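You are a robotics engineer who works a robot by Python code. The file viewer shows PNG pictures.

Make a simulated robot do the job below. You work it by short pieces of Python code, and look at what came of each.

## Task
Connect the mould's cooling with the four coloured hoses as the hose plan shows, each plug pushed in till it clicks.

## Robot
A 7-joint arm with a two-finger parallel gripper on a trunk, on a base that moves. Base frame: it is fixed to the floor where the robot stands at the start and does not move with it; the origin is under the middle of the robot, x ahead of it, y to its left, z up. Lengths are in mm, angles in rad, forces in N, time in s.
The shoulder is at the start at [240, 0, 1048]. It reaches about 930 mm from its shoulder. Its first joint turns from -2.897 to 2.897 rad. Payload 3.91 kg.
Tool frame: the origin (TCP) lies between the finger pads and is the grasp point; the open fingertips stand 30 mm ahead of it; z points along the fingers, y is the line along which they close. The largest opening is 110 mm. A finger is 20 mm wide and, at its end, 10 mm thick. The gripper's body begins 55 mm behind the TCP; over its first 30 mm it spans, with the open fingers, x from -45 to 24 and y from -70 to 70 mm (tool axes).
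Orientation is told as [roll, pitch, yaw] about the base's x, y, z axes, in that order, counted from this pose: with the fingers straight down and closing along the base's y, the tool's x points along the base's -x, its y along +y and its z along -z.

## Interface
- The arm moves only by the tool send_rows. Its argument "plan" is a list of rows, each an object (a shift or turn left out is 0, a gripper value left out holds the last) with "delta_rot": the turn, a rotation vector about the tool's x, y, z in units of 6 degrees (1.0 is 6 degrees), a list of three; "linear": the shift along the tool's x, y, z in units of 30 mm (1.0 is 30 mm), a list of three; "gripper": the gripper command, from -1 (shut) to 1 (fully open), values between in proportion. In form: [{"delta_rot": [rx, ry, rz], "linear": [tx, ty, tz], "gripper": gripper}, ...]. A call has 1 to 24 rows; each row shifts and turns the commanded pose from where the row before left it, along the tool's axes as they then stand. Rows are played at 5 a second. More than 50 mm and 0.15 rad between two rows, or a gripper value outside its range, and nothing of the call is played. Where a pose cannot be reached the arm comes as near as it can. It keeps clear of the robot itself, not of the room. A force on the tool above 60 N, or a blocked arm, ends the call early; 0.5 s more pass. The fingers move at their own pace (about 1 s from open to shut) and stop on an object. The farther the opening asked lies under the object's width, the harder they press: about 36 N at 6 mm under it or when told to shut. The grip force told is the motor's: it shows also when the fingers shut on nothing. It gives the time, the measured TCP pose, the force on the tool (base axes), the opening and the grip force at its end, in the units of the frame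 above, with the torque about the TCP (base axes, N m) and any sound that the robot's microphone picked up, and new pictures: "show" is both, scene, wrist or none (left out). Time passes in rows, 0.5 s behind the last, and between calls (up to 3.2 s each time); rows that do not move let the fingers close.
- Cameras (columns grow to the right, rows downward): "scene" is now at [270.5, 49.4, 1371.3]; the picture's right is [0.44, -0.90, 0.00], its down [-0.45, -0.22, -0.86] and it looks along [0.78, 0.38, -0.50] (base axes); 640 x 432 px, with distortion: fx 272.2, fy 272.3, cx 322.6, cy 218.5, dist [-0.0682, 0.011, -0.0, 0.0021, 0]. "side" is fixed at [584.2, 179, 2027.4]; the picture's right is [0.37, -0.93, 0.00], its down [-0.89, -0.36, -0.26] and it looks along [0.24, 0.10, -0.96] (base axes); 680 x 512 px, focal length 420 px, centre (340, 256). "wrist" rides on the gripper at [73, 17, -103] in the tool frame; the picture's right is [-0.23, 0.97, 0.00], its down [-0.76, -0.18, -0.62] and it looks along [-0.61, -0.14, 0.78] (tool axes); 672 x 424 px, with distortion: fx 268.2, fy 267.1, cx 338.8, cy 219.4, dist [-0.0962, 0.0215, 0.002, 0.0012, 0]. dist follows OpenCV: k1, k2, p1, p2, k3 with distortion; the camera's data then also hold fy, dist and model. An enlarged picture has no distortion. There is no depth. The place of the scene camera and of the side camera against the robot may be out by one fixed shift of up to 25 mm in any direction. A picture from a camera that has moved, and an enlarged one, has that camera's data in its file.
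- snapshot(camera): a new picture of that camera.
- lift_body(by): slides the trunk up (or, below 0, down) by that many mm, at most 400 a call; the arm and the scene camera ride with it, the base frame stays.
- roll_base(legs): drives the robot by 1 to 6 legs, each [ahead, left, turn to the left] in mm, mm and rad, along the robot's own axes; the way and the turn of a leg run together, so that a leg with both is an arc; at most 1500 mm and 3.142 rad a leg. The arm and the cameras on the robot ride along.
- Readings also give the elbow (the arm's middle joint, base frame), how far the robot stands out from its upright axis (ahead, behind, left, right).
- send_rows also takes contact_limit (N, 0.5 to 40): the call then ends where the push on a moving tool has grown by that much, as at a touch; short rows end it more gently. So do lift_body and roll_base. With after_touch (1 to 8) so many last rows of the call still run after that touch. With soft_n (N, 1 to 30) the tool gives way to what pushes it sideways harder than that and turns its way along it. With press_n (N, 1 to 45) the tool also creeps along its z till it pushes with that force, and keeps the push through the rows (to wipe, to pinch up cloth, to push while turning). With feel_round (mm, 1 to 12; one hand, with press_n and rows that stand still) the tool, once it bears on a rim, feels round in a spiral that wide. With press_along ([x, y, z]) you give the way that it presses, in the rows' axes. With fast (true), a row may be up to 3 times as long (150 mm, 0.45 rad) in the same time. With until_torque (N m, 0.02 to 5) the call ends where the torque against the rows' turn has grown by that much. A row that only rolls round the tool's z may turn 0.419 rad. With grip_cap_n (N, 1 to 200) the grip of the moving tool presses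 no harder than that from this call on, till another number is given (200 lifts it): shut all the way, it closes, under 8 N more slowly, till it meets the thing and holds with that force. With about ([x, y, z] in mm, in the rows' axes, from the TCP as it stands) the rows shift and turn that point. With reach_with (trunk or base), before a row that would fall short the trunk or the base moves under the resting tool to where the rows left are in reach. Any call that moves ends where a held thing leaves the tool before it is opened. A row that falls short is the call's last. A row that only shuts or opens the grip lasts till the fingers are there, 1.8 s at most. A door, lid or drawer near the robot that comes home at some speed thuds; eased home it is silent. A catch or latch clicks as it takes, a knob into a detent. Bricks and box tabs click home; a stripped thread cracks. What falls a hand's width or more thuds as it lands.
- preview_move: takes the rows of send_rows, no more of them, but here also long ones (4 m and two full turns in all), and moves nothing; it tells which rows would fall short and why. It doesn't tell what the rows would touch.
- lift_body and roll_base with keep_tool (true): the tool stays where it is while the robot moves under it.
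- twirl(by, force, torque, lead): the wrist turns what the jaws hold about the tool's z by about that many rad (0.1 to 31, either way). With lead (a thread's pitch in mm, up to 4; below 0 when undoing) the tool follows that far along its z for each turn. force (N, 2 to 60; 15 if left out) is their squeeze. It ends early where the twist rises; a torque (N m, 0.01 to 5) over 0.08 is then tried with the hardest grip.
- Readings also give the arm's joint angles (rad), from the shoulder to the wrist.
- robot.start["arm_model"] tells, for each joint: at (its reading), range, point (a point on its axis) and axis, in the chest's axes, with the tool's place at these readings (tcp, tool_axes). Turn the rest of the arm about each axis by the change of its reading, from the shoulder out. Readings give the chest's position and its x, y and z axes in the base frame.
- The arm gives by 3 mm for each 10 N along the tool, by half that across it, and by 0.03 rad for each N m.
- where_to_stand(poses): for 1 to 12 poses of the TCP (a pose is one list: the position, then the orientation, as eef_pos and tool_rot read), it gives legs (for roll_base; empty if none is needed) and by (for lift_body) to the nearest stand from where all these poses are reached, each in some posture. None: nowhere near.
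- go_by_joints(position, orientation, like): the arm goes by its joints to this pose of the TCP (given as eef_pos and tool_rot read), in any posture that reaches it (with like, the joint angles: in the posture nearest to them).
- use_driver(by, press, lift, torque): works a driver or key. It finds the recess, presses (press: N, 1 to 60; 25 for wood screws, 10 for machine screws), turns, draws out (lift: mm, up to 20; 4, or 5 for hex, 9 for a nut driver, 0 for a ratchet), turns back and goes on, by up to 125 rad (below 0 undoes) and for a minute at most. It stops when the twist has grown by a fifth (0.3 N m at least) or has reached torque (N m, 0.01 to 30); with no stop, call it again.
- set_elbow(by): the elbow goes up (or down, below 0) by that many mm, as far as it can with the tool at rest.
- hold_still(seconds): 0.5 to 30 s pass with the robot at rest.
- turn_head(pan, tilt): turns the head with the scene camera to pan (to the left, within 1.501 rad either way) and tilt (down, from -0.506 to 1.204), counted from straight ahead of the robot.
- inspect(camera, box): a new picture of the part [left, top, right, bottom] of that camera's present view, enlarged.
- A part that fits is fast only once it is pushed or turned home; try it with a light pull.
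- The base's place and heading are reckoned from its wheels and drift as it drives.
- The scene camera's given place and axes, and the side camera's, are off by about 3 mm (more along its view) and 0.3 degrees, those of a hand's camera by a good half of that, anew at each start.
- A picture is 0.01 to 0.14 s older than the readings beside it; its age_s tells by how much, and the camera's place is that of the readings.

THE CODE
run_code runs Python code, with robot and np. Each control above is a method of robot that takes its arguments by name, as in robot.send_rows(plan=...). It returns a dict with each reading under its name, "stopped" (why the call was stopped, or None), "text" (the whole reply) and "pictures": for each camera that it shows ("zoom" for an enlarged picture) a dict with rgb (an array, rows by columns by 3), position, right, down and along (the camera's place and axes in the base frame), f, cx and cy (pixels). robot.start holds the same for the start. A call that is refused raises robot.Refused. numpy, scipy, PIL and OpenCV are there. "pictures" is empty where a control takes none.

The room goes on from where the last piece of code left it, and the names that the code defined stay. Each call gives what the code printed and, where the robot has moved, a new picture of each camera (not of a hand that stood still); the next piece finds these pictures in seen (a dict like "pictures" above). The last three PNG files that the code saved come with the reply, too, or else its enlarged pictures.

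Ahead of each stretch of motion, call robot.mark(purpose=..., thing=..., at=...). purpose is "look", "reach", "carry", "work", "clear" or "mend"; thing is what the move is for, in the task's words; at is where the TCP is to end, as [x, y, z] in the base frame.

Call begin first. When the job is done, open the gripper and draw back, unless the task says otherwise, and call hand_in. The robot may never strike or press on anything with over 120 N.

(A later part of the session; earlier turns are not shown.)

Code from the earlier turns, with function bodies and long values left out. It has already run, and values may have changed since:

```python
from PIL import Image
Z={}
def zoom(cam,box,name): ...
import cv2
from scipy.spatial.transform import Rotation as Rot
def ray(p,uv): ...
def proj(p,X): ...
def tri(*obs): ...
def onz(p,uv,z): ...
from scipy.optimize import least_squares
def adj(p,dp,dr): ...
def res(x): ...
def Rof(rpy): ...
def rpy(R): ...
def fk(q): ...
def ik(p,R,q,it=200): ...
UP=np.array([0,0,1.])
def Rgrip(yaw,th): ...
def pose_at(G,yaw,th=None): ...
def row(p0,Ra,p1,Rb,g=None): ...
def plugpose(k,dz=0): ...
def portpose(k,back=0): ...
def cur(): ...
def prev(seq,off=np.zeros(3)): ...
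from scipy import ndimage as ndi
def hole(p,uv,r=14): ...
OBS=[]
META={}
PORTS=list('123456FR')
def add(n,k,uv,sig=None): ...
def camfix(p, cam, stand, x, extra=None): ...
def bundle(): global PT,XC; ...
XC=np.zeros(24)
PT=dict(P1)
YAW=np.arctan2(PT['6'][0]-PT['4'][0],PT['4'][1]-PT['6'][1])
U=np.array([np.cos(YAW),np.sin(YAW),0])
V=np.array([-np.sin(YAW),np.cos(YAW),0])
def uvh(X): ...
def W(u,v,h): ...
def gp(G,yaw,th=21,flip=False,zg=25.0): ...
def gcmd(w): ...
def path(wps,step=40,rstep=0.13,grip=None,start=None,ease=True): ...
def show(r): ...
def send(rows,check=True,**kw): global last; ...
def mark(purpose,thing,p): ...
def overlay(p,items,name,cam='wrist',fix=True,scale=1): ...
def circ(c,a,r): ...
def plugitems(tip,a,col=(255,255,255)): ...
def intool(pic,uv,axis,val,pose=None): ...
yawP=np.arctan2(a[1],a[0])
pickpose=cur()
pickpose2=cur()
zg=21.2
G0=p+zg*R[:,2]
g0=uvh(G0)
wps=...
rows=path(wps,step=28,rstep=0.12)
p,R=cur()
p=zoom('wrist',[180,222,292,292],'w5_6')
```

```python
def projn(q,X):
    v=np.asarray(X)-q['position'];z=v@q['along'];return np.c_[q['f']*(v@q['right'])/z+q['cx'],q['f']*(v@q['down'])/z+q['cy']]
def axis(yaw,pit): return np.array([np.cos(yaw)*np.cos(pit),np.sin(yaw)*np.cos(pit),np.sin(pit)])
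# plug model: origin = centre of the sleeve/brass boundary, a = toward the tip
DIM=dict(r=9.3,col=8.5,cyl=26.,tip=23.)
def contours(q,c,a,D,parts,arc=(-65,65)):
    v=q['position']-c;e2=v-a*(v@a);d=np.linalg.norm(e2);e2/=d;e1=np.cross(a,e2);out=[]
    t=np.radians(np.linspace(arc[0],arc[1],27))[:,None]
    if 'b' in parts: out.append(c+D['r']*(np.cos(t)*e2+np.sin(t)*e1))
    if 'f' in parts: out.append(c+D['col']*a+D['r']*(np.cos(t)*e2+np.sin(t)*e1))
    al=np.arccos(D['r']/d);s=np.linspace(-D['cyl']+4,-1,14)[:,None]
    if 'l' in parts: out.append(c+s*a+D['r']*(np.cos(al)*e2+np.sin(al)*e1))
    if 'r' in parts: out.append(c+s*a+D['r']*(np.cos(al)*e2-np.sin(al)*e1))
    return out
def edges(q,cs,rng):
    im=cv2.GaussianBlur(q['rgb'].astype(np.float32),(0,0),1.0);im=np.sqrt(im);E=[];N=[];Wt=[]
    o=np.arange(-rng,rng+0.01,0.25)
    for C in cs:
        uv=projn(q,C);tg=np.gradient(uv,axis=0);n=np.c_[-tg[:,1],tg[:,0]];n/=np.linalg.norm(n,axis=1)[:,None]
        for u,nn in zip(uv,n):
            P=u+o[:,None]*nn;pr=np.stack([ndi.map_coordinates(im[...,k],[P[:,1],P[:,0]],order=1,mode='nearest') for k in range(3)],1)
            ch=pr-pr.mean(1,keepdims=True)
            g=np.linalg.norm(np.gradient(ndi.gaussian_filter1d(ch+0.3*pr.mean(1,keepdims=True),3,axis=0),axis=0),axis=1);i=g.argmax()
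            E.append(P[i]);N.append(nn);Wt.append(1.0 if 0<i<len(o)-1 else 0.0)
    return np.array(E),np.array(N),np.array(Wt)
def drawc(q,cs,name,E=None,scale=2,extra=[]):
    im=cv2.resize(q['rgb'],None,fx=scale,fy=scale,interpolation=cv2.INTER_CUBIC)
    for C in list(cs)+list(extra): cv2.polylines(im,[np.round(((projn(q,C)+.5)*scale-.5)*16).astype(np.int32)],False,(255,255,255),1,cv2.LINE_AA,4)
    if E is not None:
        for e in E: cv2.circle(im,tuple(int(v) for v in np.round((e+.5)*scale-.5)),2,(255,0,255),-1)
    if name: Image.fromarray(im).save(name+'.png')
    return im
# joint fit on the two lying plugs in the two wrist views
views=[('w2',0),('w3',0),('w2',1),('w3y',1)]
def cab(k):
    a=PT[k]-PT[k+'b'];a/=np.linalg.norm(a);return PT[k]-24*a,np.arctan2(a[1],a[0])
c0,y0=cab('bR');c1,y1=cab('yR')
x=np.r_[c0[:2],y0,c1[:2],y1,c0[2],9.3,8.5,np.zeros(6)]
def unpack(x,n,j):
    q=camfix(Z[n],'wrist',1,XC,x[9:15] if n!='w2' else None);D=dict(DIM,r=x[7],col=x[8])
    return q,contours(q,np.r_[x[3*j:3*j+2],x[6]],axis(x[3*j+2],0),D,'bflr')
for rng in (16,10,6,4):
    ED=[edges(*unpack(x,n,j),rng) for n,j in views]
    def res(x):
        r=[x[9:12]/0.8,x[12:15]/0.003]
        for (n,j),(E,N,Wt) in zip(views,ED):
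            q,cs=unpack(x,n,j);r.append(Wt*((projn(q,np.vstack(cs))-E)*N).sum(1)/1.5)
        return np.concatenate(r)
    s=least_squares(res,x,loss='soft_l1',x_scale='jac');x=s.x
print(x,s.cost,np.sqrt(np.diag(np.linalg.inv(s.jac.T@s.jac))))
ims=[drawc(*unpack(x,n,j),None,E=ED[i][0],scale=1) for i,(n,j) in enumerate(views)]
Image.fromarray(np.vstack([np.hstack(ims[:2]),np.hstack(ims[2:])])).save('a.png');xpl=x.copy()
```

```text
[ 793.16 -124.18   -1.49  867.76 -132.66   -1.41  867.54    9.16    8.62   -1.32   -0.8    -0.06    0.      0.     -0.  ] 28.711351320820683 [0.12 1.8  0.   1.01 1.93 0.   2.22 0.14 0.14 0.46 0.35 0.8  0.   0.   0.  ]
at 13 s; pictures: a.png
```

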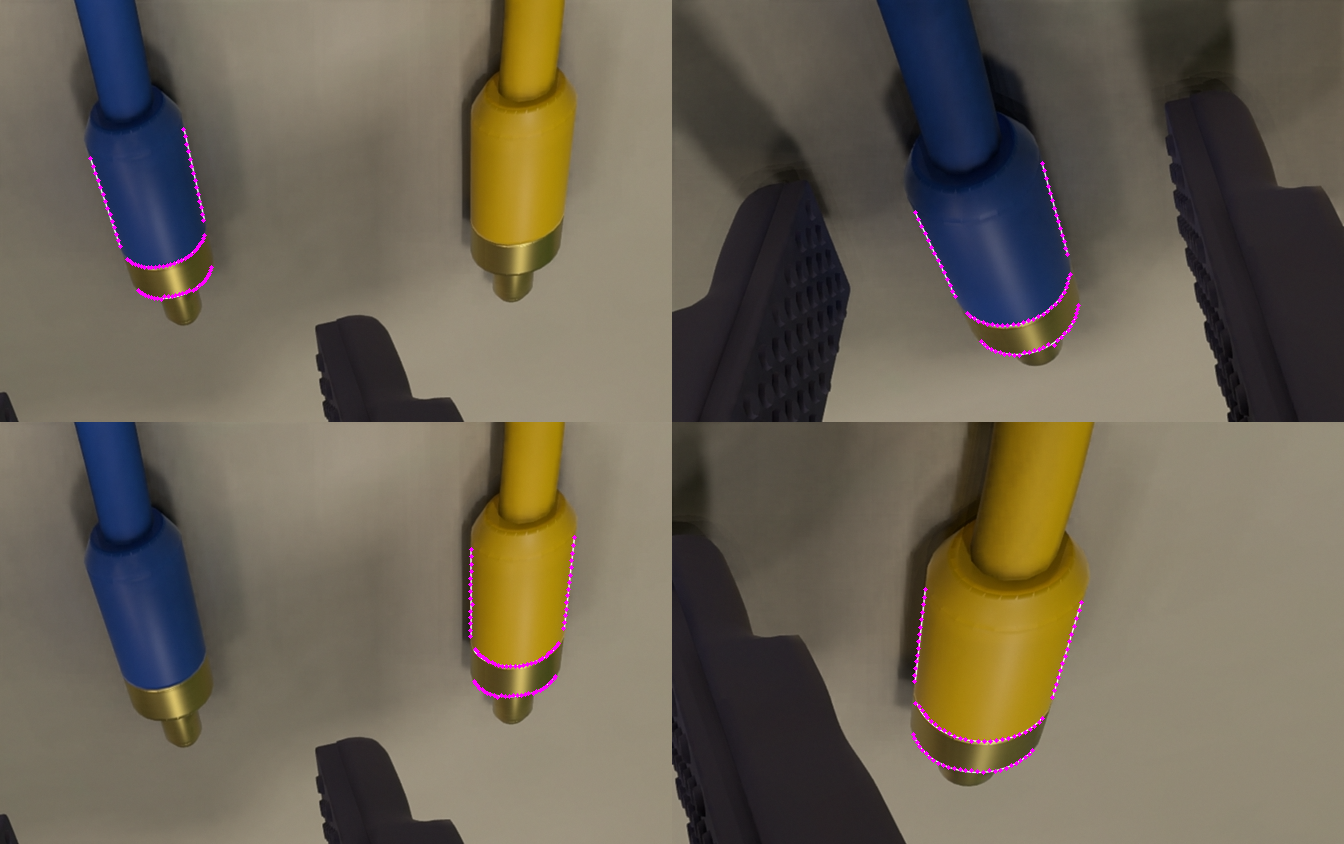

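```python
DIM.update(r=9.44,col=8.9)
META['w5c']=META['w5_4']=META['w5_6']=('wrist',5)
OBS+= [('w5c','5',np.array([359,340.]),1.5),('w5_4','4',np.array([342,196.5]),1.),('w5_6','6',np.array([307.5,181.]),1.)]
def fitplug(q,c,yaw,pit,parts='bflr',arc=(-65,65),prior=(5,5,5,0.1,0.02),rngs=(16,10,6,4),name=None,zfix=None):
    x0=np.r_[c,yaw,pit];x=x0.copy()
    f=lambda x:contours(q,x[:3],axis(x[3],x[4]),DIM,parts,arc)
    for rng in rngs:
        E,N,Wt=edges(q,f(x),rng)
        s=least_squares(lambda x:np.r_[(x-x0)/np.array(prior),Wt*((projn(q,np.vstack(f(x)))-E)*N).sum(1)/1.5],x,loss='soft_l1',x_scale='jac');x=s.x
    if name:drawc(q,f(x),name,E)
    return x,s.cost
q3=camfix(Z['w3'],'wrist',1,XC)
x3,c=fitplug(q3,np.array([794.5,-124,865]),-1.49,0,prior=(9,9,9,.1,.003));print(x3,c)
p,R=pickpose;cT=R.T@(x3[:3]-p);aT=R.T@axis(x3[3],x3[4]);print('in tool',cT,aT)
# overlay on gripped views
p,R=pickpose2;q4=camfix(Z['w4'],'wrist',1,XC);i1=drawc(q4,contours(q4,p+R@cT,R@aT,DIM,'bflr'),None,scale=1,extra=[circ(p+R@(cT-32*aT),R@aT,5.3)])
p,R=cur();q5=camfix(Z['w5'],'wrist',1,XC);i2=drawc(q5,contours(q5,p+R@cT,R@aT,DIM,'bflr'),None,scale=1,extra=[circ(p+R@(cT-32*aT),R@aT,5.3)])
i0=drawc(q3,contours(q3,x3[:3],axis(*x3[3:]),DIM,'bflr'),None,scale=1,extra=[circ(x3[:3]-32*axis(*x3[3:]),axis(*x3[3:]),5.3)])
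q5c=camfix(Z['w5c'],'wrist',1,XC);i3=drawc(q5c,contours(q5c,p+R@cT,R@aT,DIM,'bflr'),None,scale=1)
Image.fromarray(np.vstack([np.hstack([i0,i1]),np.hstack([i2,i3])])).save('a.png')
def portshift(obs,yawfree=True):
    qs=[(camfix(Z[n],'wrist',1,XC),k,np.array(uv,float)) for n,k,uv in obs]
    def f(x):
        Rz=Rot.from_rotvec(x[3:6]).as_matrix()
        return np.r_[np.concatenate([proj(q,PT['5']+Rz@(PT[k]-PT['5'])+x[:3])-uv for q,k,uv in qs]),x[:3]/4,x[3:6]/0.004]
    s=least_squares(f,np.zeros(6),x_scale='jac');return s.x,s.fun
xs,fn=portshift([('w5c','5',(359,340)),('w5_4','4',(342,196.5)),('w5_6','6',(307.5,181))]);print(xs[:3],xs[3:]*1000,fn)
print('spacing',np.linalg.norm(PT['4']-PT['6'])/2)
print('plug rel port',uvh(p+R@cT)-np.array([xs[:3]@U,xs[:3]@V,xs[2]]),'axis',(R@aT)@np.c_[U,V,UP]*1000)
```

```text
[ 794.62 -127.37  864.71   -1.49   -0.  ] 4.097579531588162
in tool [-15.75   0.37  27.1 ] [-0.93  0.01  0.36]
[-0.93 -1.1  -2.28] [0.1  0.01 1.34] [ 0.15 -0.3  -0.06  0.18 -0.09  0.16 -0.23 -0.28 -0.57  0.03  0.    0.34]
spacing 99.90309149087541
plug rel port [-46.88   1.66   2.72] axis [999.93  10.86   3.83]
at 13 s; pictures: a.png
```

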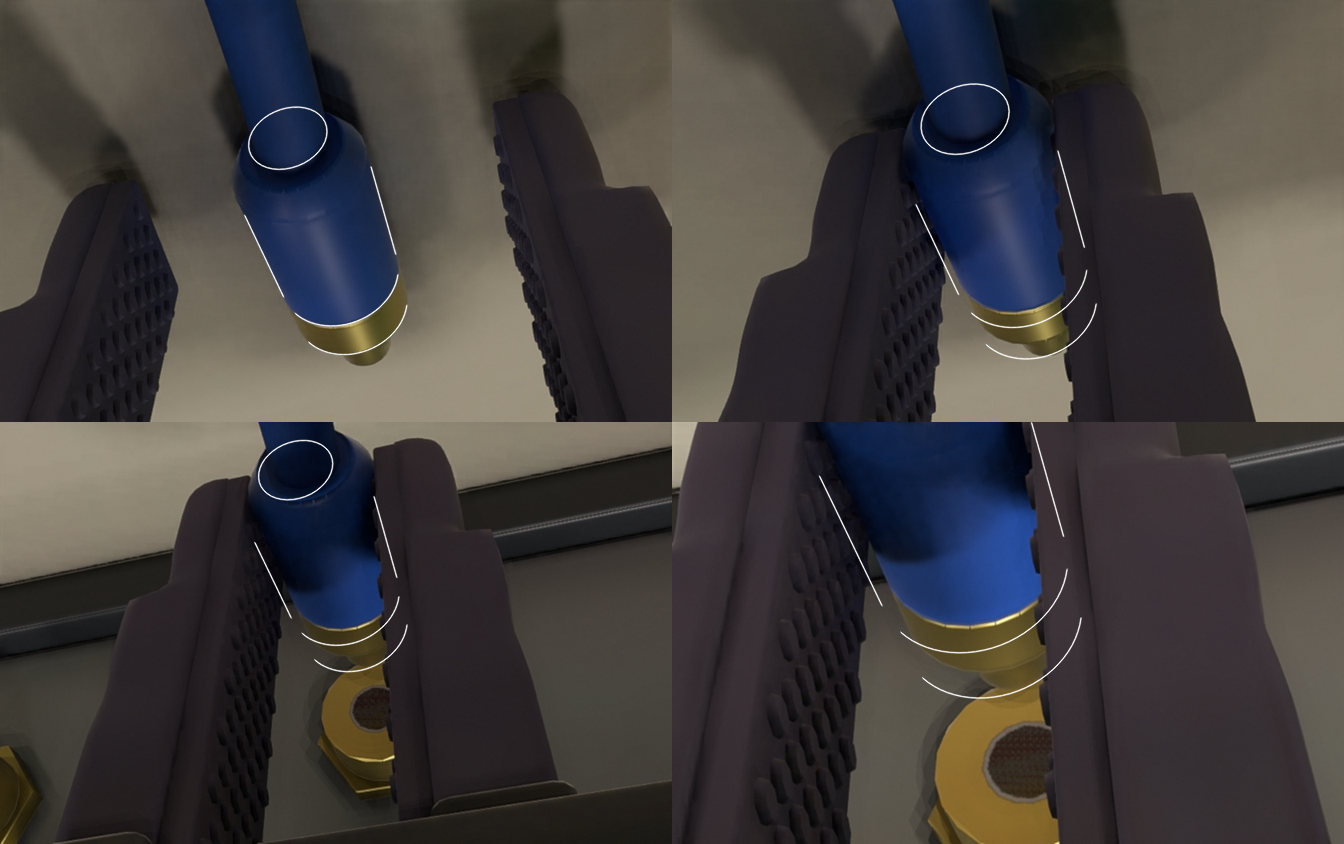

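```python
def camin(pic,pose):
    p,R=pose;return R.T@(pic['position']-p),R.T@np.c_[pic['right'],pic['down'],pic['along']]
L=[(robot.start['pictures']['wrist'],(np.array(robot.start['eef_pos']),Rof(robot.start['tool_rot']))),(Z['w1_m'],(np.array([630.5,280.6,1236.5]),Rof([0.001,0,-0.001]))),(Z['w2'],(np.array([790.2,-104.8,945.4]),Rof([0.003,-0.364,-1.488]))),(Z['w3'],pickpose),(Z['w4'],pickpose2),(Z['w5'],cur())]
Cs=[]
for pic,pose in L:
    t,C=camin(pic,pose);Cs.append(C);print(t,1000*Rot.from_matrix(Cs[0].T@C).as_rotvec(),pic['position'])
r=robot.snapshot(camera='wrist');print(r['text'],r.keys());print(r['pictures']['wrist']['position'],seen['wrist']['position'])
print(np.round(Cs[0].T,4)*100)
```

```text
[  71.33   16.26 -104.08] [-0.  0.  0.] [ 450.4   73.  1340.7]
[  72.52   16.73 -104.28] [ 0.09  1.82 -1.56] [ 558.   297.3 1340.8]
[  70.77   17.29 -103.64] [ 3.26 -1.09 -4.98] [ 798.6   -0.7 1017.1]
[  72.38   18.26 -105.95] [ 2.04 -0.33 -3.77] [802.1   3.4 957.6]
[  72.99   16.64 -103.55] [2.2  1.71 1.18] [800.5   3.6 954.2]
[  72.59   17.42 -102.43] [ 2.21  0.16 -0.76] [ 789.8  141.  1005. ]
taken dict_keys(['stopped', 'text', 'taken', 'pictures'])
[ 789.8  141.  1005. ] [ 789.8  141.  1005. ]
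[[-22.77  97.37   0.02]
 [-76.03 -17.76 -62.49]
 [-60.84 -14.25  78.08]]
at 13 s; pictures: none, as the robot has not moved
```

```python
CT=Cs[0]@Rot.from_rotvec(np.array([1.6,0.4,-1.6])/1000).as_matrix();tT=np.array([72.6,17.0,-103.4])
tTc=tT+CT@XC[15:18];CTc=CT@Rot.from_rotvec(XC[18:21]).as_matrix()
def wcam(pic,pose):
    p,R=pose;q=dict(pic);q['position']=p+R@tTc;C=R@CTc;q['right'],q['down'],q['along']=C.T;return q
def bestpose(pic,pose):
    p,R=pose;R2=np.c_[pic['right'],pic['down'],pic['along']]@CT.T
    Rm=Rot.from_matrix([R,R2]).mean().as_matrix();return (p+pic['position']-Rm@tT)/2,Rm
pk=bestpose(Z['w4'],pickpose2)
q3=wcam(Z['w3'],pk);x3,c=fitplug(q3,np.array([793.5,-125,863]),-1.49,0,prior=(9,9,9,.1,.003));print(x3,c)
p,R=pk;cT=R.T@(x3[:3]-p);aT=R.T@axis(x3[3],x3[4]);print('in tool',cT,aT)
P5=bestpose(Z['w5'],cur());p,R=P5
q5=wcam(Z['w5'],P5);q5c=wcam(Z['w5c'],P5)
aw=R@aT;x5,c=fitplug(q5c,p+R@cT,np.arctan2(aw[1],aw[0]),np.arcsin(aw[2]),parts='bf',arc=(-25,60),prior=(0.7,0.7,0.7,.005,.01),rngs=(10,6,4));print(x5,c,R.T@(x5[:3]-p))
i1=drawc(wcam(Z['w4'],pk),contours(wcam(Z['w4'],pk),x3[:3],axis(*x3[3:]),DIM,'bflr'),None,scale=1,extra=[circ(x3[:3]-32*axis(*x3[3:]),axis(*x3[3:]),5.3)])
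i0=drawc(q3,contours(q3,x3[:3],axis(*x3[3:]),DIM,'bflr'),None,scale=1,extra=[circ(x3[:3]-32*axis(*x3[3:]),axis(*x3[3:]),5.3)])
i2=drawc(q5,contours(q5,x5[:3],axis(*x5[3:]),DIM,'bflr'),None,scale=1,extra=[circ(x5[:3]-32*axis(*x5[3:]),axis(*x5[3:]),5.3)])
i3=drawc(q5c,contours(q5c,x5[:3],axis(*x5[3:]),DIM,'bflr'),None,scale=1)
Image.fromarray(np.vstack([np.hstack([i0,i1]),np.hstack([i2,i3])])).save('a.png')
def portshift(obs,pose,ref):
    qs=[(wcam(Z[n],pose),k,np.array(uv,float)) for n,k,uv in obs]
    def f(x):
        Rz=Rot.from_rotvec(x[3:6]).as_matrix()
        return np.r_[np.concatenate([proj(q,PT[ref]+Rz@(PT[k]-PT[ref])+x[:3])-uv for q,k,uv in qs]),x[:3]/2.5,x[3:6]/0.004]
    s=least_squares(f,np.zeros(6),x_scale='jac');return s.x,s.fun
xs,fn=portshift([('w5c','5',(359,340)),('w5_4','4',(342,196.5)),('w5_6','6',(307.5,181))],P5,'5');print(xs[:3],xs[3:]*1000)
B=np.c_[U,V,UP]
print('plug rel port',(x5[:3]-PT['5']-xs[:3])@B,'axis',axis(*x5[3:])@B*1000, 'port z - lying z',PT['5'][2]+xs[2]-x3[2])
```

```text
[ 793.21 -127.87  862.21   -1.49    0.  ] 3.9615804153481093
in tool [-15.55  -0.75  29.51] [-0.93  0.01  0.36]
[920.66 141.66 912.99   0.14   0.  ] 7.569719085588654 [-15.35   0.5   29.67]
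[-1.05 -1.3  -1.74] [-0.37 -0.05  1.59]
plug rel port [-46.01   2.2   -0.84] axis [999.95   9.73   3.75] port z - lying z 51.61599354316979
at 13 s; pictures: a.png
```

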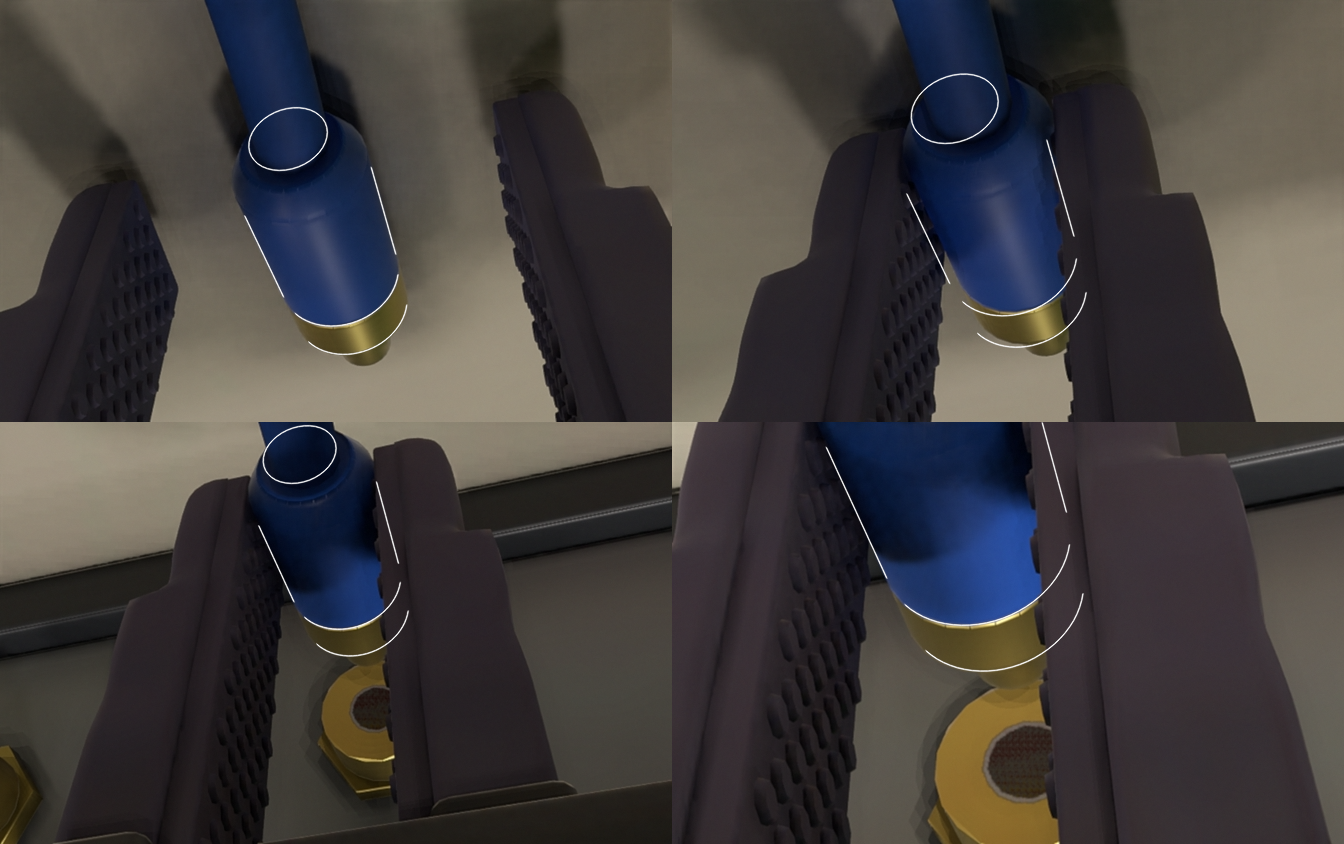

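```python
def relrows(steps,R):
    # steps: list of (world shift, world rotvec)
    rows=[]
    for d,w in steps:
        rows.append({'linear':[float(v) for v in R.T@np.array(d)/30],'delta_rot':[float(v) for v in np.degrees(R.T@np.array(w))/6]});R=Rot.from_rotvec(w).as_matrix()@R
    return rows
O=np.zeros(3)
p,R=P5
corr=-2.1*V+0.7*UP
steps=[(5*U+corr/2,-0.003*UP),(5*U+corr/2,-0.003*UP),(5*U,O),(3.5*U,O)]+[(2*U,O)]*10
mark('work','push blue plug into port 5',p+37*U+corr)
r=send(relrows(steps,R),contact_limit=8)
print(r['text']);print((cur()[0]-p)@B)
p_=zoom('wrist',[275,150,405,270],'w6')
```

```text
t: 16.5 | eef_pos: [926.8, 139.1, 935.8] | tool_rot: [0.003, -0.36, 0.127] | ft_force: [0.1, -0.5, -0.4] | torque: [-0.02, 0.0, -0.04] | width: 17.3 | grip_force: 36.0 | joint angles: [1.058, 1.693, -1.468, 1.726, -1.623, 1.346, -2.573] | elbow: [557.7, -68.9, 1094.6] | joints allow a turn about the tool's z of: [5.585, -0.349] | stopped in row 13: the force on the tool changed by as much as was asked; the commanded pose now lies on the row's line, as far along as the tool got | stopped: stopped in row 13: the force on the tool changed by as much as was asked; the commanded pose now lies on the row's line, as far along as the tool got
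t: 16.5
eef_pos: [926.8, 139.1, 935.8]
tool_rot: [0.003, -0.36, 0.127]
ft_force: [0.1, -0.5, -0.4]
torque: [-0.02, 0.0, -0.04]
width: 17.3
grip_force: 36.0
joint angles: [1.058, 1.693, -1.468, 1.726, -1.623, 1.346, -2.573]
elbow: [557.7, -68.9, 1094.6]
joints allow a turn about the tool's z of: [5.585, -0.349]
trunk travel left (down, up): [-562.0, 121.0]
robot x, y, heading: [109.5, 222.9, -0.0]
stands out: [841.0, 340.0, 340.0, 362.0]
chest position: [250.5, 224.6, 1047.5]
chest axes: [[1.0, 0.0028, 0.0], [-0.0028, 1.0, 0.0], [0.0, 0.0, 1.0]]
head pan, tilt: [0.457, 0.527]
stopped in row 13: the force on the tool changed by as much as was asked; the commanded pose now lies on the row's line, as far along as the tool got
[30.77 -2.66  0.67]
w6 (422, 672, 3) 928.9 332.0 244.8
at 16 s; pictures: scene, wrist, side, w6.png
```

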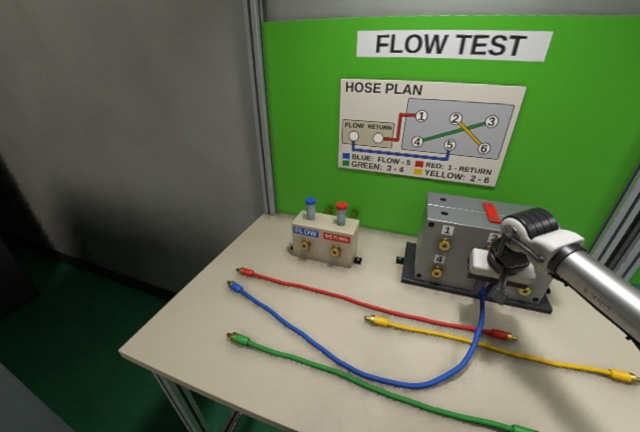

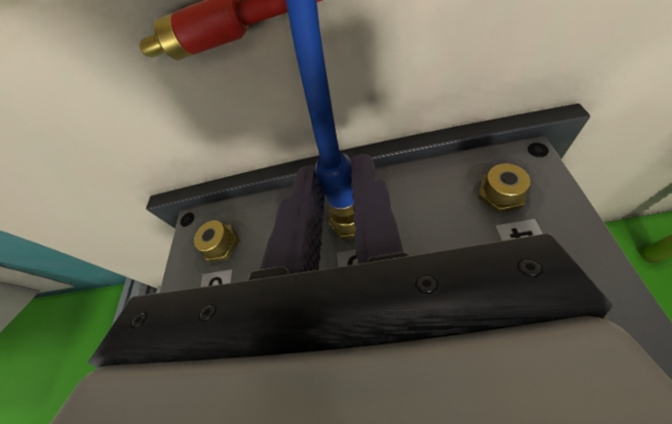

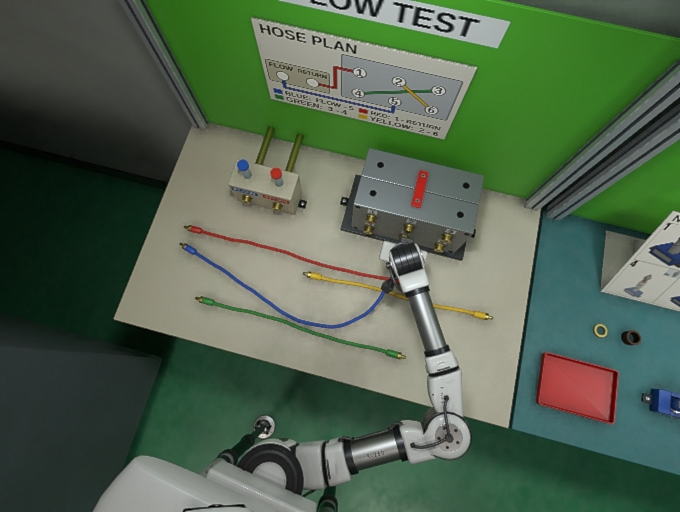

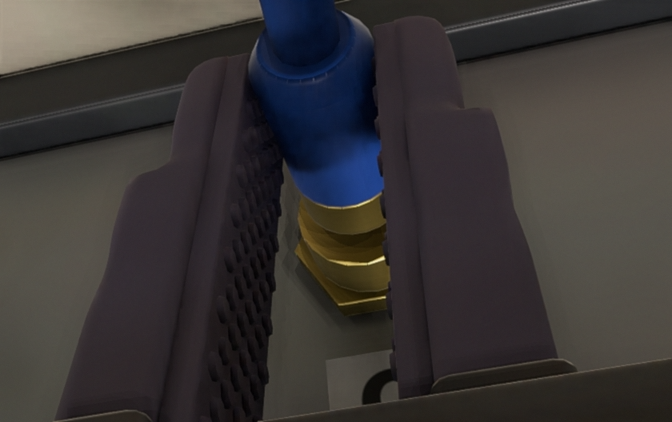

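```python
p,R=cur()
r=send(relrows([(1.5*U,O)]*8,R),contact_limit=35)
print(r['text']);print((cur()[0]-P5[0])@B, np.array(r['ft_force'])@B)
p_=zoom('wrist',[275,150,405,270],'w7')
```

```text
t: 18.2 | eef_pos: [933.4, 139.8, 937.1] | tool_rot: [0.004, -0.342, 0.132] | ft_force: [-17.0, -2.1, -0.1] | torque: [0.02, 0.33, 0.05] | width: 17.3 | grip_force: 35.5 | joint angles: [1.033, 1.695, -1.471, 1.688, -1.609, 1.36, -2.594] | elbow: [564.4, -65.7, 1092.6] | joints allow a turn about the tool's z of: [5.585, -0.349] | heard: snap | stopped: None
t: 18.2
eef_pos: [933.4, 139.8, 937.1]
tool_rot: [0.004, -0.342, 0.132]
ft_force: [-17.0, -2.1, -0.1]
torque: [0.02, 0.33, 0.05]
width: 17.3
grip_force: 35.5
joint angles: [1.033, 1.695, -1.471, 1.688, -1.609, 1.36, -2.594]
elbow: [564.4, -65.7, 1092.6]
joints allow a turn about the tool's z of: [5.585, -0.349]
trunk travel left (down, up): [-562.0, 121.0]
robot x, y, heading: [109.3, 222.9, -0.0]
stands out: [848.0, 340.0, 340.0, 357.0]
chest position: [249.1, 224.8, 1047.8]
chest axes: [[1.0, 0.0026, 0.0011], [-0.0026, 1.0, 0.0001], [-0.0011, -0.0001, 1.0]]
head pan, tilt: [0.457, 0.527]
heard: snap
[37.41 -2.8   1.97] [-17.13   0.08  -0.1 ]
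w7 (422, 672, 3) 928.9 332.0 244.8
at 18 s; pictures: scene, wrist, side, w7.png
```

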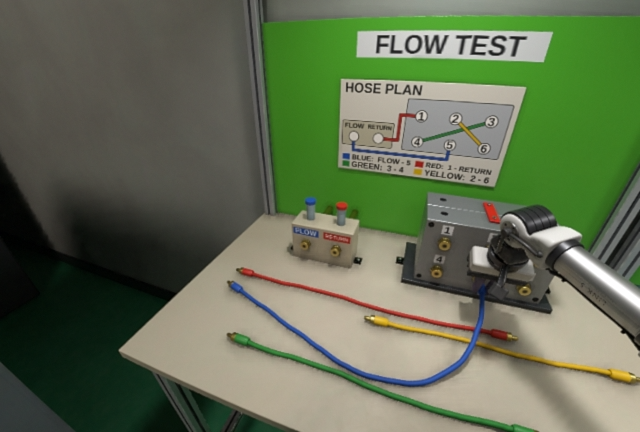

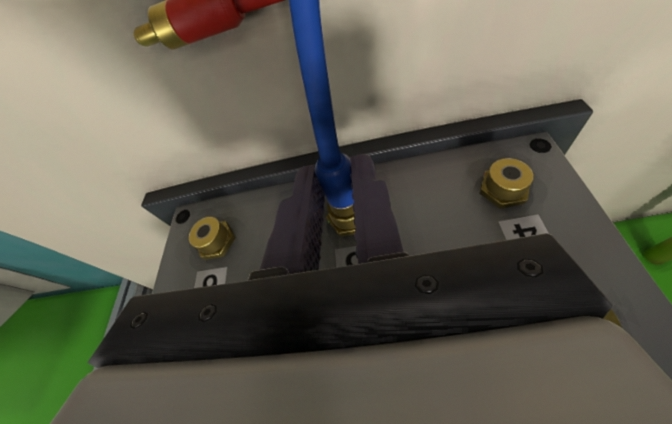

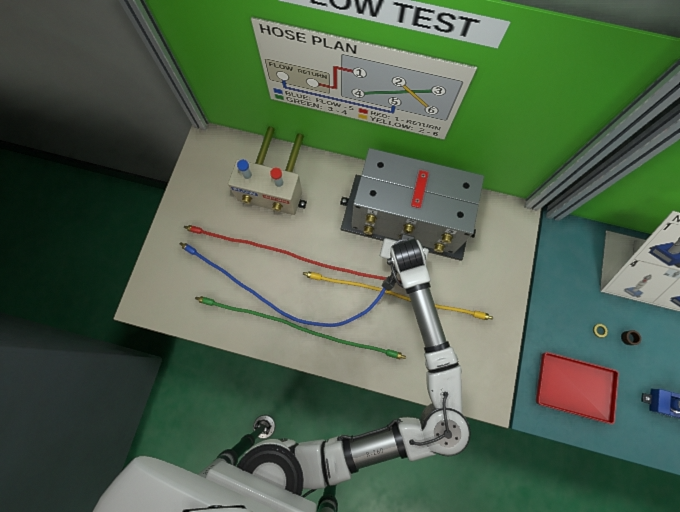

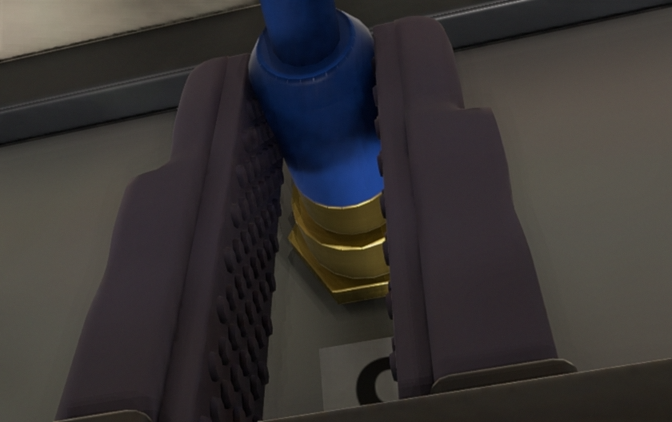

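```python
p,R=cur()
mark('work','check blue plug in port 5 with a light pull',p-1*U)
r=send(relrows([(-3*U,O),(-3*U,O),(-2*U,O)],R))
print((cur()[0]-P5[0])@B, np.array(r['ft_force'])@B)
p_=zoom('wrist',[275,150,405,270],'w8')
```

```text
t: 19.0 | eef_pos: [931.7, 140.4, 936.6] | tool_rot: [0.003, -0.357, 0.131] | ft_force: [1.8, 1.1, -2.5] | torque: [0.02, 0.03, 0.03] | width: 17.3 | grip_force: 36.1 | joint angles: [1.045, 1.693, -1.47, 1.707, -1.62, 1.346, -2.583] | elbow: [560.4, -65.4, 1095.2] | joints allow a turn about the tool's z of: [5.585, -0.349] | stopped: None
[35.8  -1.99  1.47] [ 1.93  0.86 -2.5 ]
w8 (422, 672, 3) 928.9 332.0 244.8
at 19 s; pictures: scene, wrist, side, w8.png
```

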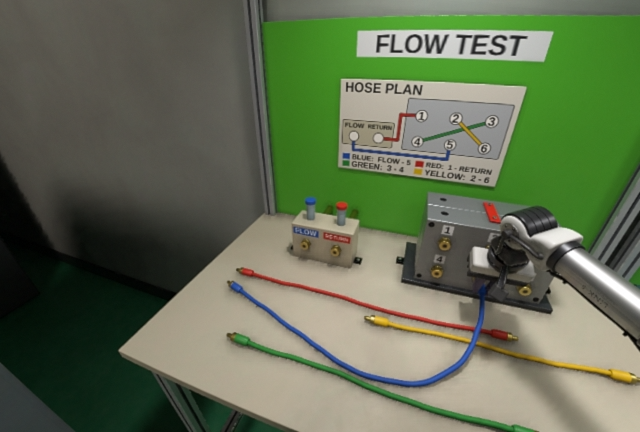

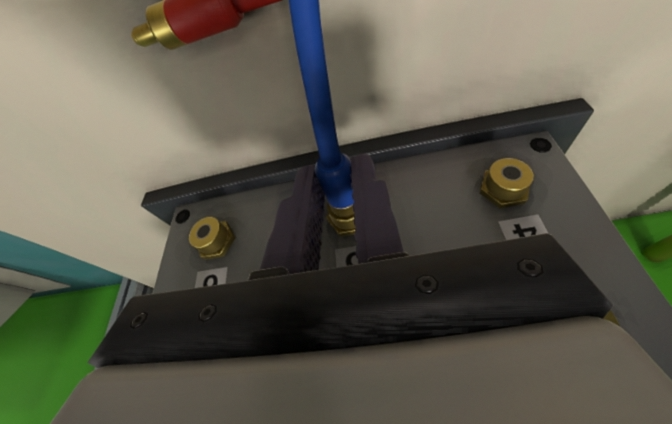

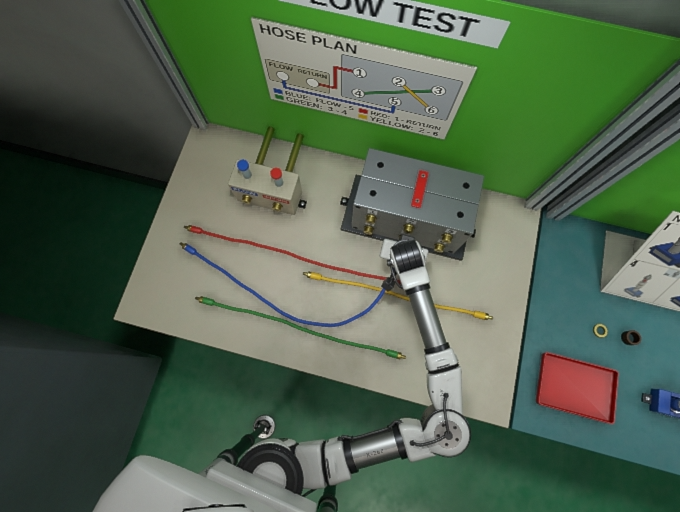

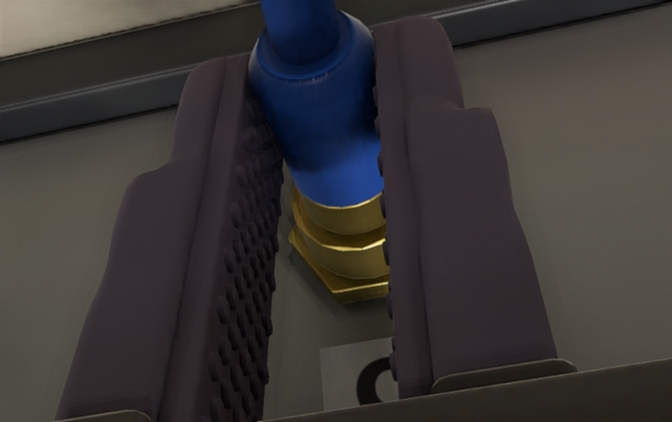

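```python
p,R=cur()
Z['w8_4']=robot.inspect(camera='wrist',box=[452,145,564,215])['pictures']['zoom'];Z['w8_6']=robot.inspect(camera='wrist',box=[155,200,267,270])['pictures']['zoom'];P8=bestpose(Z['w8'],cur())
r=send(relrows([(-1.5*U,O),(-1.3*U,O)],R))
print((cur()[0]-P5[0])@B, np.array(r['ft_force'])@B)
p_=zoom('wrist',[275,150,405,270],'w9')
Image.fromarray(np.hstack([Z['w8_4']['rgb'],Z['w8_6']['rgb']])).save('a.png')
```

```text
t: 19.6 | eef_pos: [931.5, 140.4, 936.4] | tool_rot: [0.003, -0.365, 0.127] | ft_force: [9.2, 0.3, -2.4] | torque: [0.02, -0.18, 0.01] | width: 17.3 | grip_force: 35.9 | joint angles: [1.051, 1.693, -1.47, 1.714, -1.625, 1.34, -2.578] | elbow: [557.3, -67.2, 1096.8] | joints allow a turn about the tool's z of: [5.585, -0.349] | stopped: None
[35.6  -1.97  1.27] [ 9.16 -0.87 -2.4 ]
w9 (422, 672, 3) 928.9 332.0 244.8
at 20 s; pictures: scene, wrist, side, w9.png, a.png
```

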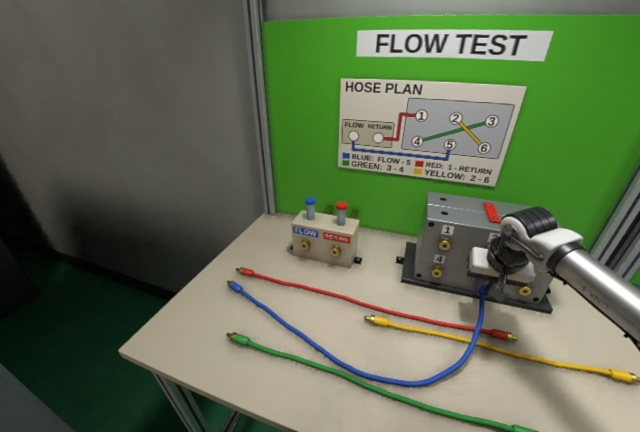

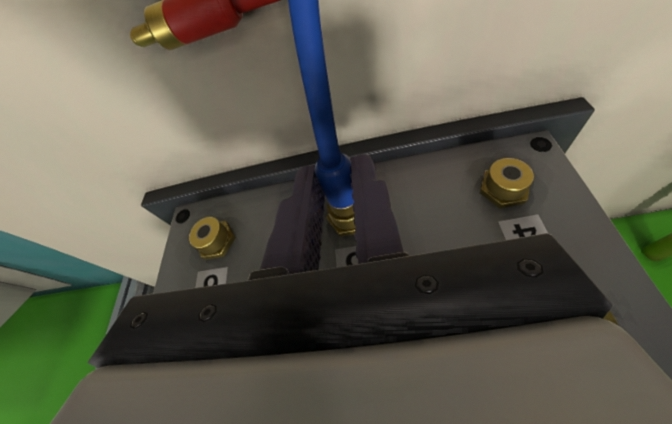

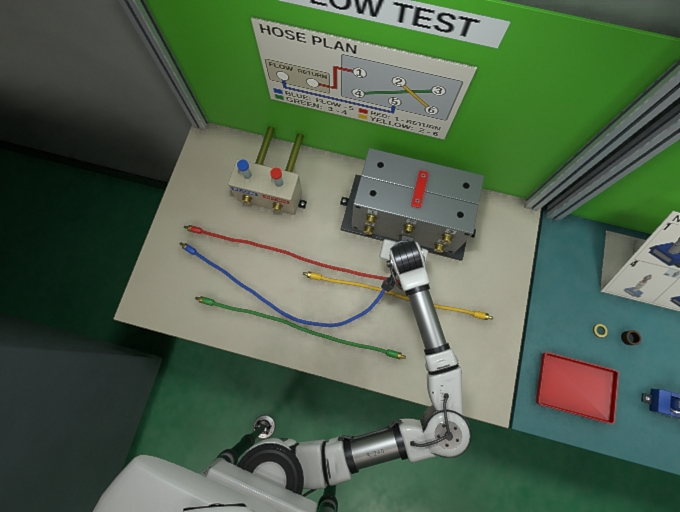

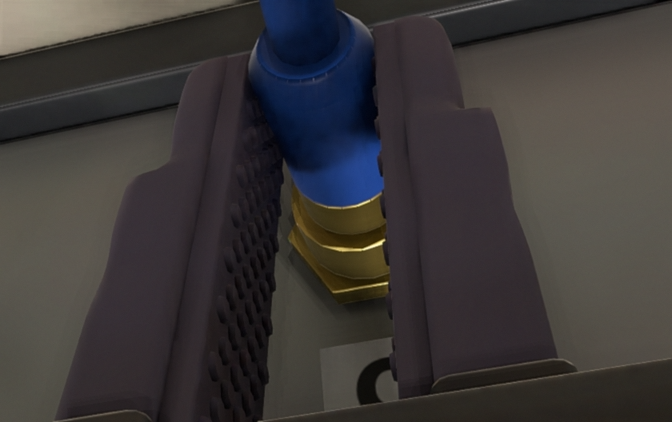

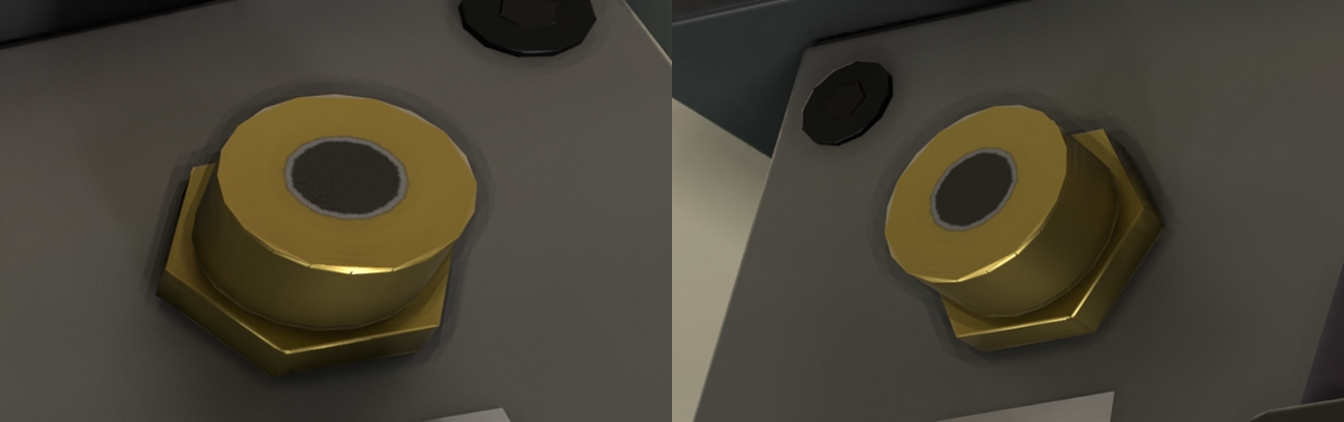

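```python
xs8,fn=portshift([('w8_4','4',(346,177.5)),('w8_6','6',(302,188))],P8,'5');print(xs8[:3],xs8[3:]*1000,fn[:4])
p,R=P8;cT5=P5[1].T@(x5[:3]-P5[0])
print('seated plug rel port',(p+R@cT5-PT['5']-xs8[:3])@B)
sh=(xs[:3]+xs8[:3])/2;print(sh)
q=wcam(Z['w3y'],pk);xy,c=fitplug(q,np.array([869.5,-136,862.2]),-1.41,0,prior=(9,9,9,.1,.003),name='a');print(xy,c,cab('yR'))
print('blue from bundle',cab('bR'),x3)
```

```text
[-1.41 -1.19 -0.63] [-1.19 -0.15  0.59] [ 0.01  0.06  0.02 -0.04]
seated plug rel port [-8.9  -0.37 -0.46]
[-1.23 -1.25 -1.18]
[ 869.75 -135.83  863.23   -1.41    0.  ] 9.045853672978335 (array([ 869.7 , -136.34,  864.31]), np.float64(-1.4220048893158586))
blue from bundle (array([ 792.97, -127.04,  864.45]), np.float64(-1.4911284895086614)) [ 793.21 -127.87  862.21   -1.49    0.  ]
at 20 s; pictures: a.png
```

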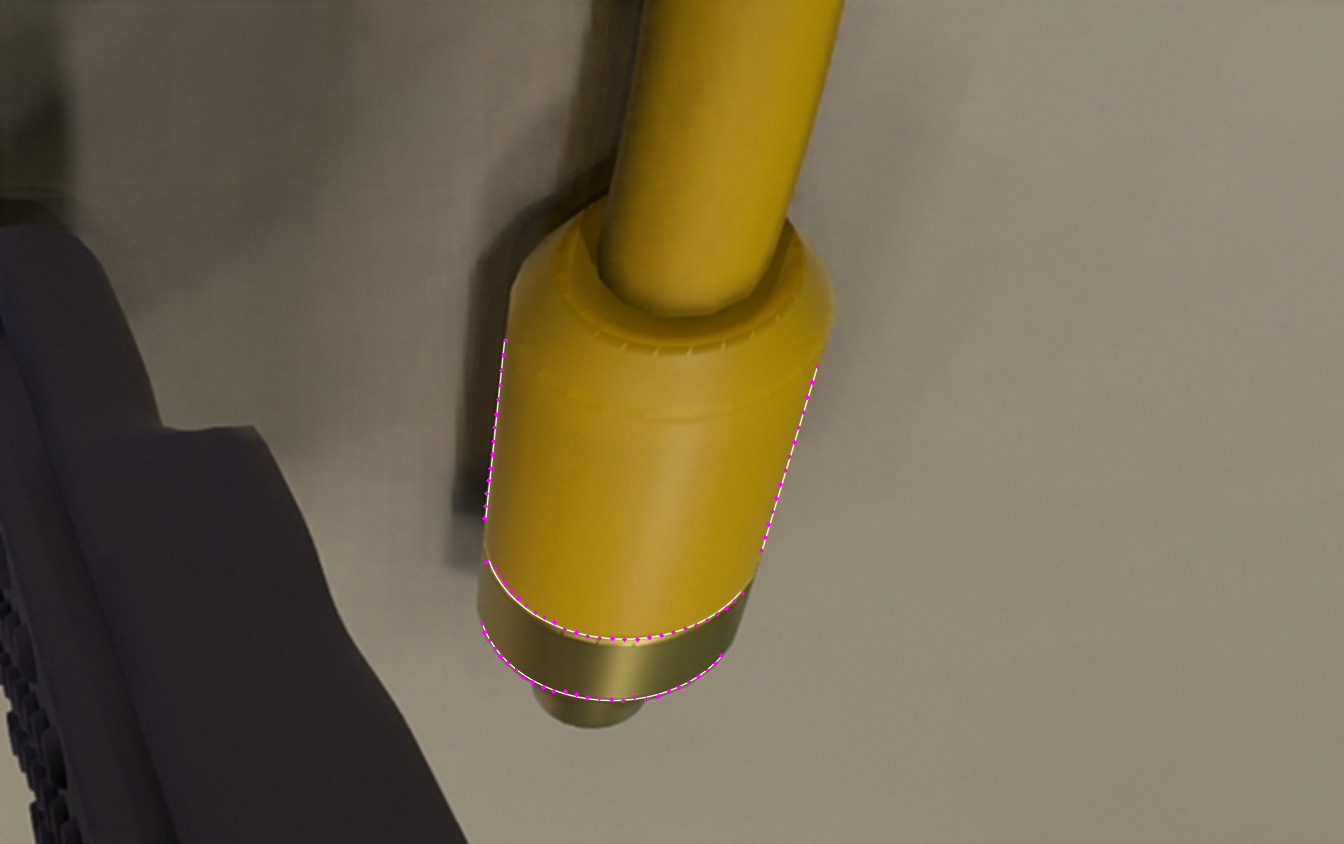

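```python
for k in PORTS: PT[k]=PT[k]+sh
ZP=862.3;ZGP=23.5;GB=16.7
CMD=(P8[0]-3.6*U-0.6*UP,P8[1])
def apply(pose,rows):
    p,R=pose
    for w in rows:
        p=p+R@np.array(w.get('linear',[0,0,0]))*30;R=R@Rot.from_rotvec(np.radians(6*np.array(w.get('delta_rot',[0,0,0.])))).as_matrix()
    return p,R
def go(rows,**kw):
    global CMD
    r=send(rows,**kw)
    CMD=apply(CMD,rows) if not r['stopped'] else cur()
    return r
def settle(k=0.5):
    # blend the commanded pose with what arm and camera read, at rest in free air
    global CMD
    pic=robot.snapshot(camera='wrist')['pictures']['wrist'];m=bestpose(pic,cur())
    d=m[0]-CMD[0];w=Rot.from_matrix(m[1]@CMD[1].T).as_rotvec();print('meas-cmd',d@B,1000*w@B)
    CMD=(CMD[0]+k*d,Rot.from_rotvec(k*w).as_matrix()@CMD[1]);return CMD
def release(relax=3.4,w=44):
    R=CMD[1];return [{'linear':[float(v) for v in R.T@(relax*U)/30],'gripper':gcmd(w)},{'gripper':gcmd(w)},{'gripper':gcmd(w)}]
ay=axis(xy[3],0);Gy=np.r_[xy[:2],ZP]-GB*ay+0.8*ay*0;yawY=xy[3]
rel=release();st=apply(CMD,rel);gy=uvh(Gy);print(gy)
out=[gp(W(-42,0,36),YAW,zg=ZGP)]
wps=out+[gp(W(-95,-70,52),YAW-0.55,zg=ZGP),gp(W(gy[0],gy[1]+45,15),yawY+0.15,zg=ZGP),gp(Gy+22*UP,yawY,zg=ZGP),gp(Gy,yawY,zg=ZGP)]
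rows=path(wps,step=32,rstep=0.135,start=st);print(len(rows))
mark('clear','blue plug in port 5',out[0][0])
go(rel+rows[:2])
mark('reach','yellow hose, right plug',wps[-1][0])
go(rows[2:]);settle()
p=zoom('wrist',[255,125,425,235],'y1')
q=wcam(Z['y1'],CMD);x3,c=fitplug(q,np.r_[xy[:2],ZP],yawY,0,prior=(9,9,9,.1,.003),name='a');print(x3,c)
p,R=CMD;cT=R.T@(x3[:3]-p);aT=R.T@axis(x3[3],x3[4]);print('in tool',cT,aT*1000)
```

```text
[-132.17 -249.96  -52.09]
16
t: 21.0 | eef_pos: [913.0, 139.1, 974.7] | tool_rot: [-0.006, -0.374, 0.098] | ft_force: [0.0, 0.4, 0.0] | torque: [0.0, 0.0, 0.0] | width: 44.3 | grip_force: 0.1 | joint angles: [1.091, 1.749, -1.412, 1.768, -1.581, 1.386, -2.525] | elbow: [543.9, -70.0, 1114.9] | joints allow a turn about the tool's z of: [5.585, -0.349] | stopped: None
t: 24.3 | eef_pos: [865.0, -111.7, 885.8] | tool_rot: [0.002, -0.366, -1.415] | ft_force: [-0.3, -0.6, 1.5] | torque: [0.02, 0.0, -0.04] | width: 44.3 | grip_force: 0.0 | joint angles: [1.244, 1.742, -1.674, 1.527, -1.759, 1.522, -1.429] | elbow: [498.2, -99.8, 1106.0] | joints allow a turn about the tool's z of: [4.712, -1.571] | stopped: None
meas-cmd [-0.56 -0.52  1.47] [ 0.48 -1.87 -5.67]
y1 (422, 672, 3) 1003.0 331.8 363.3
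[ 870.42 -135.58  863.09   -1.42    0.  ] 7.767330264217334
in tool [-15.26   1.04  29.29] [-933.66   -5.87  358.1 ]
at 24 s; pictures: scene, wrist, side, y1.png, a.png
```

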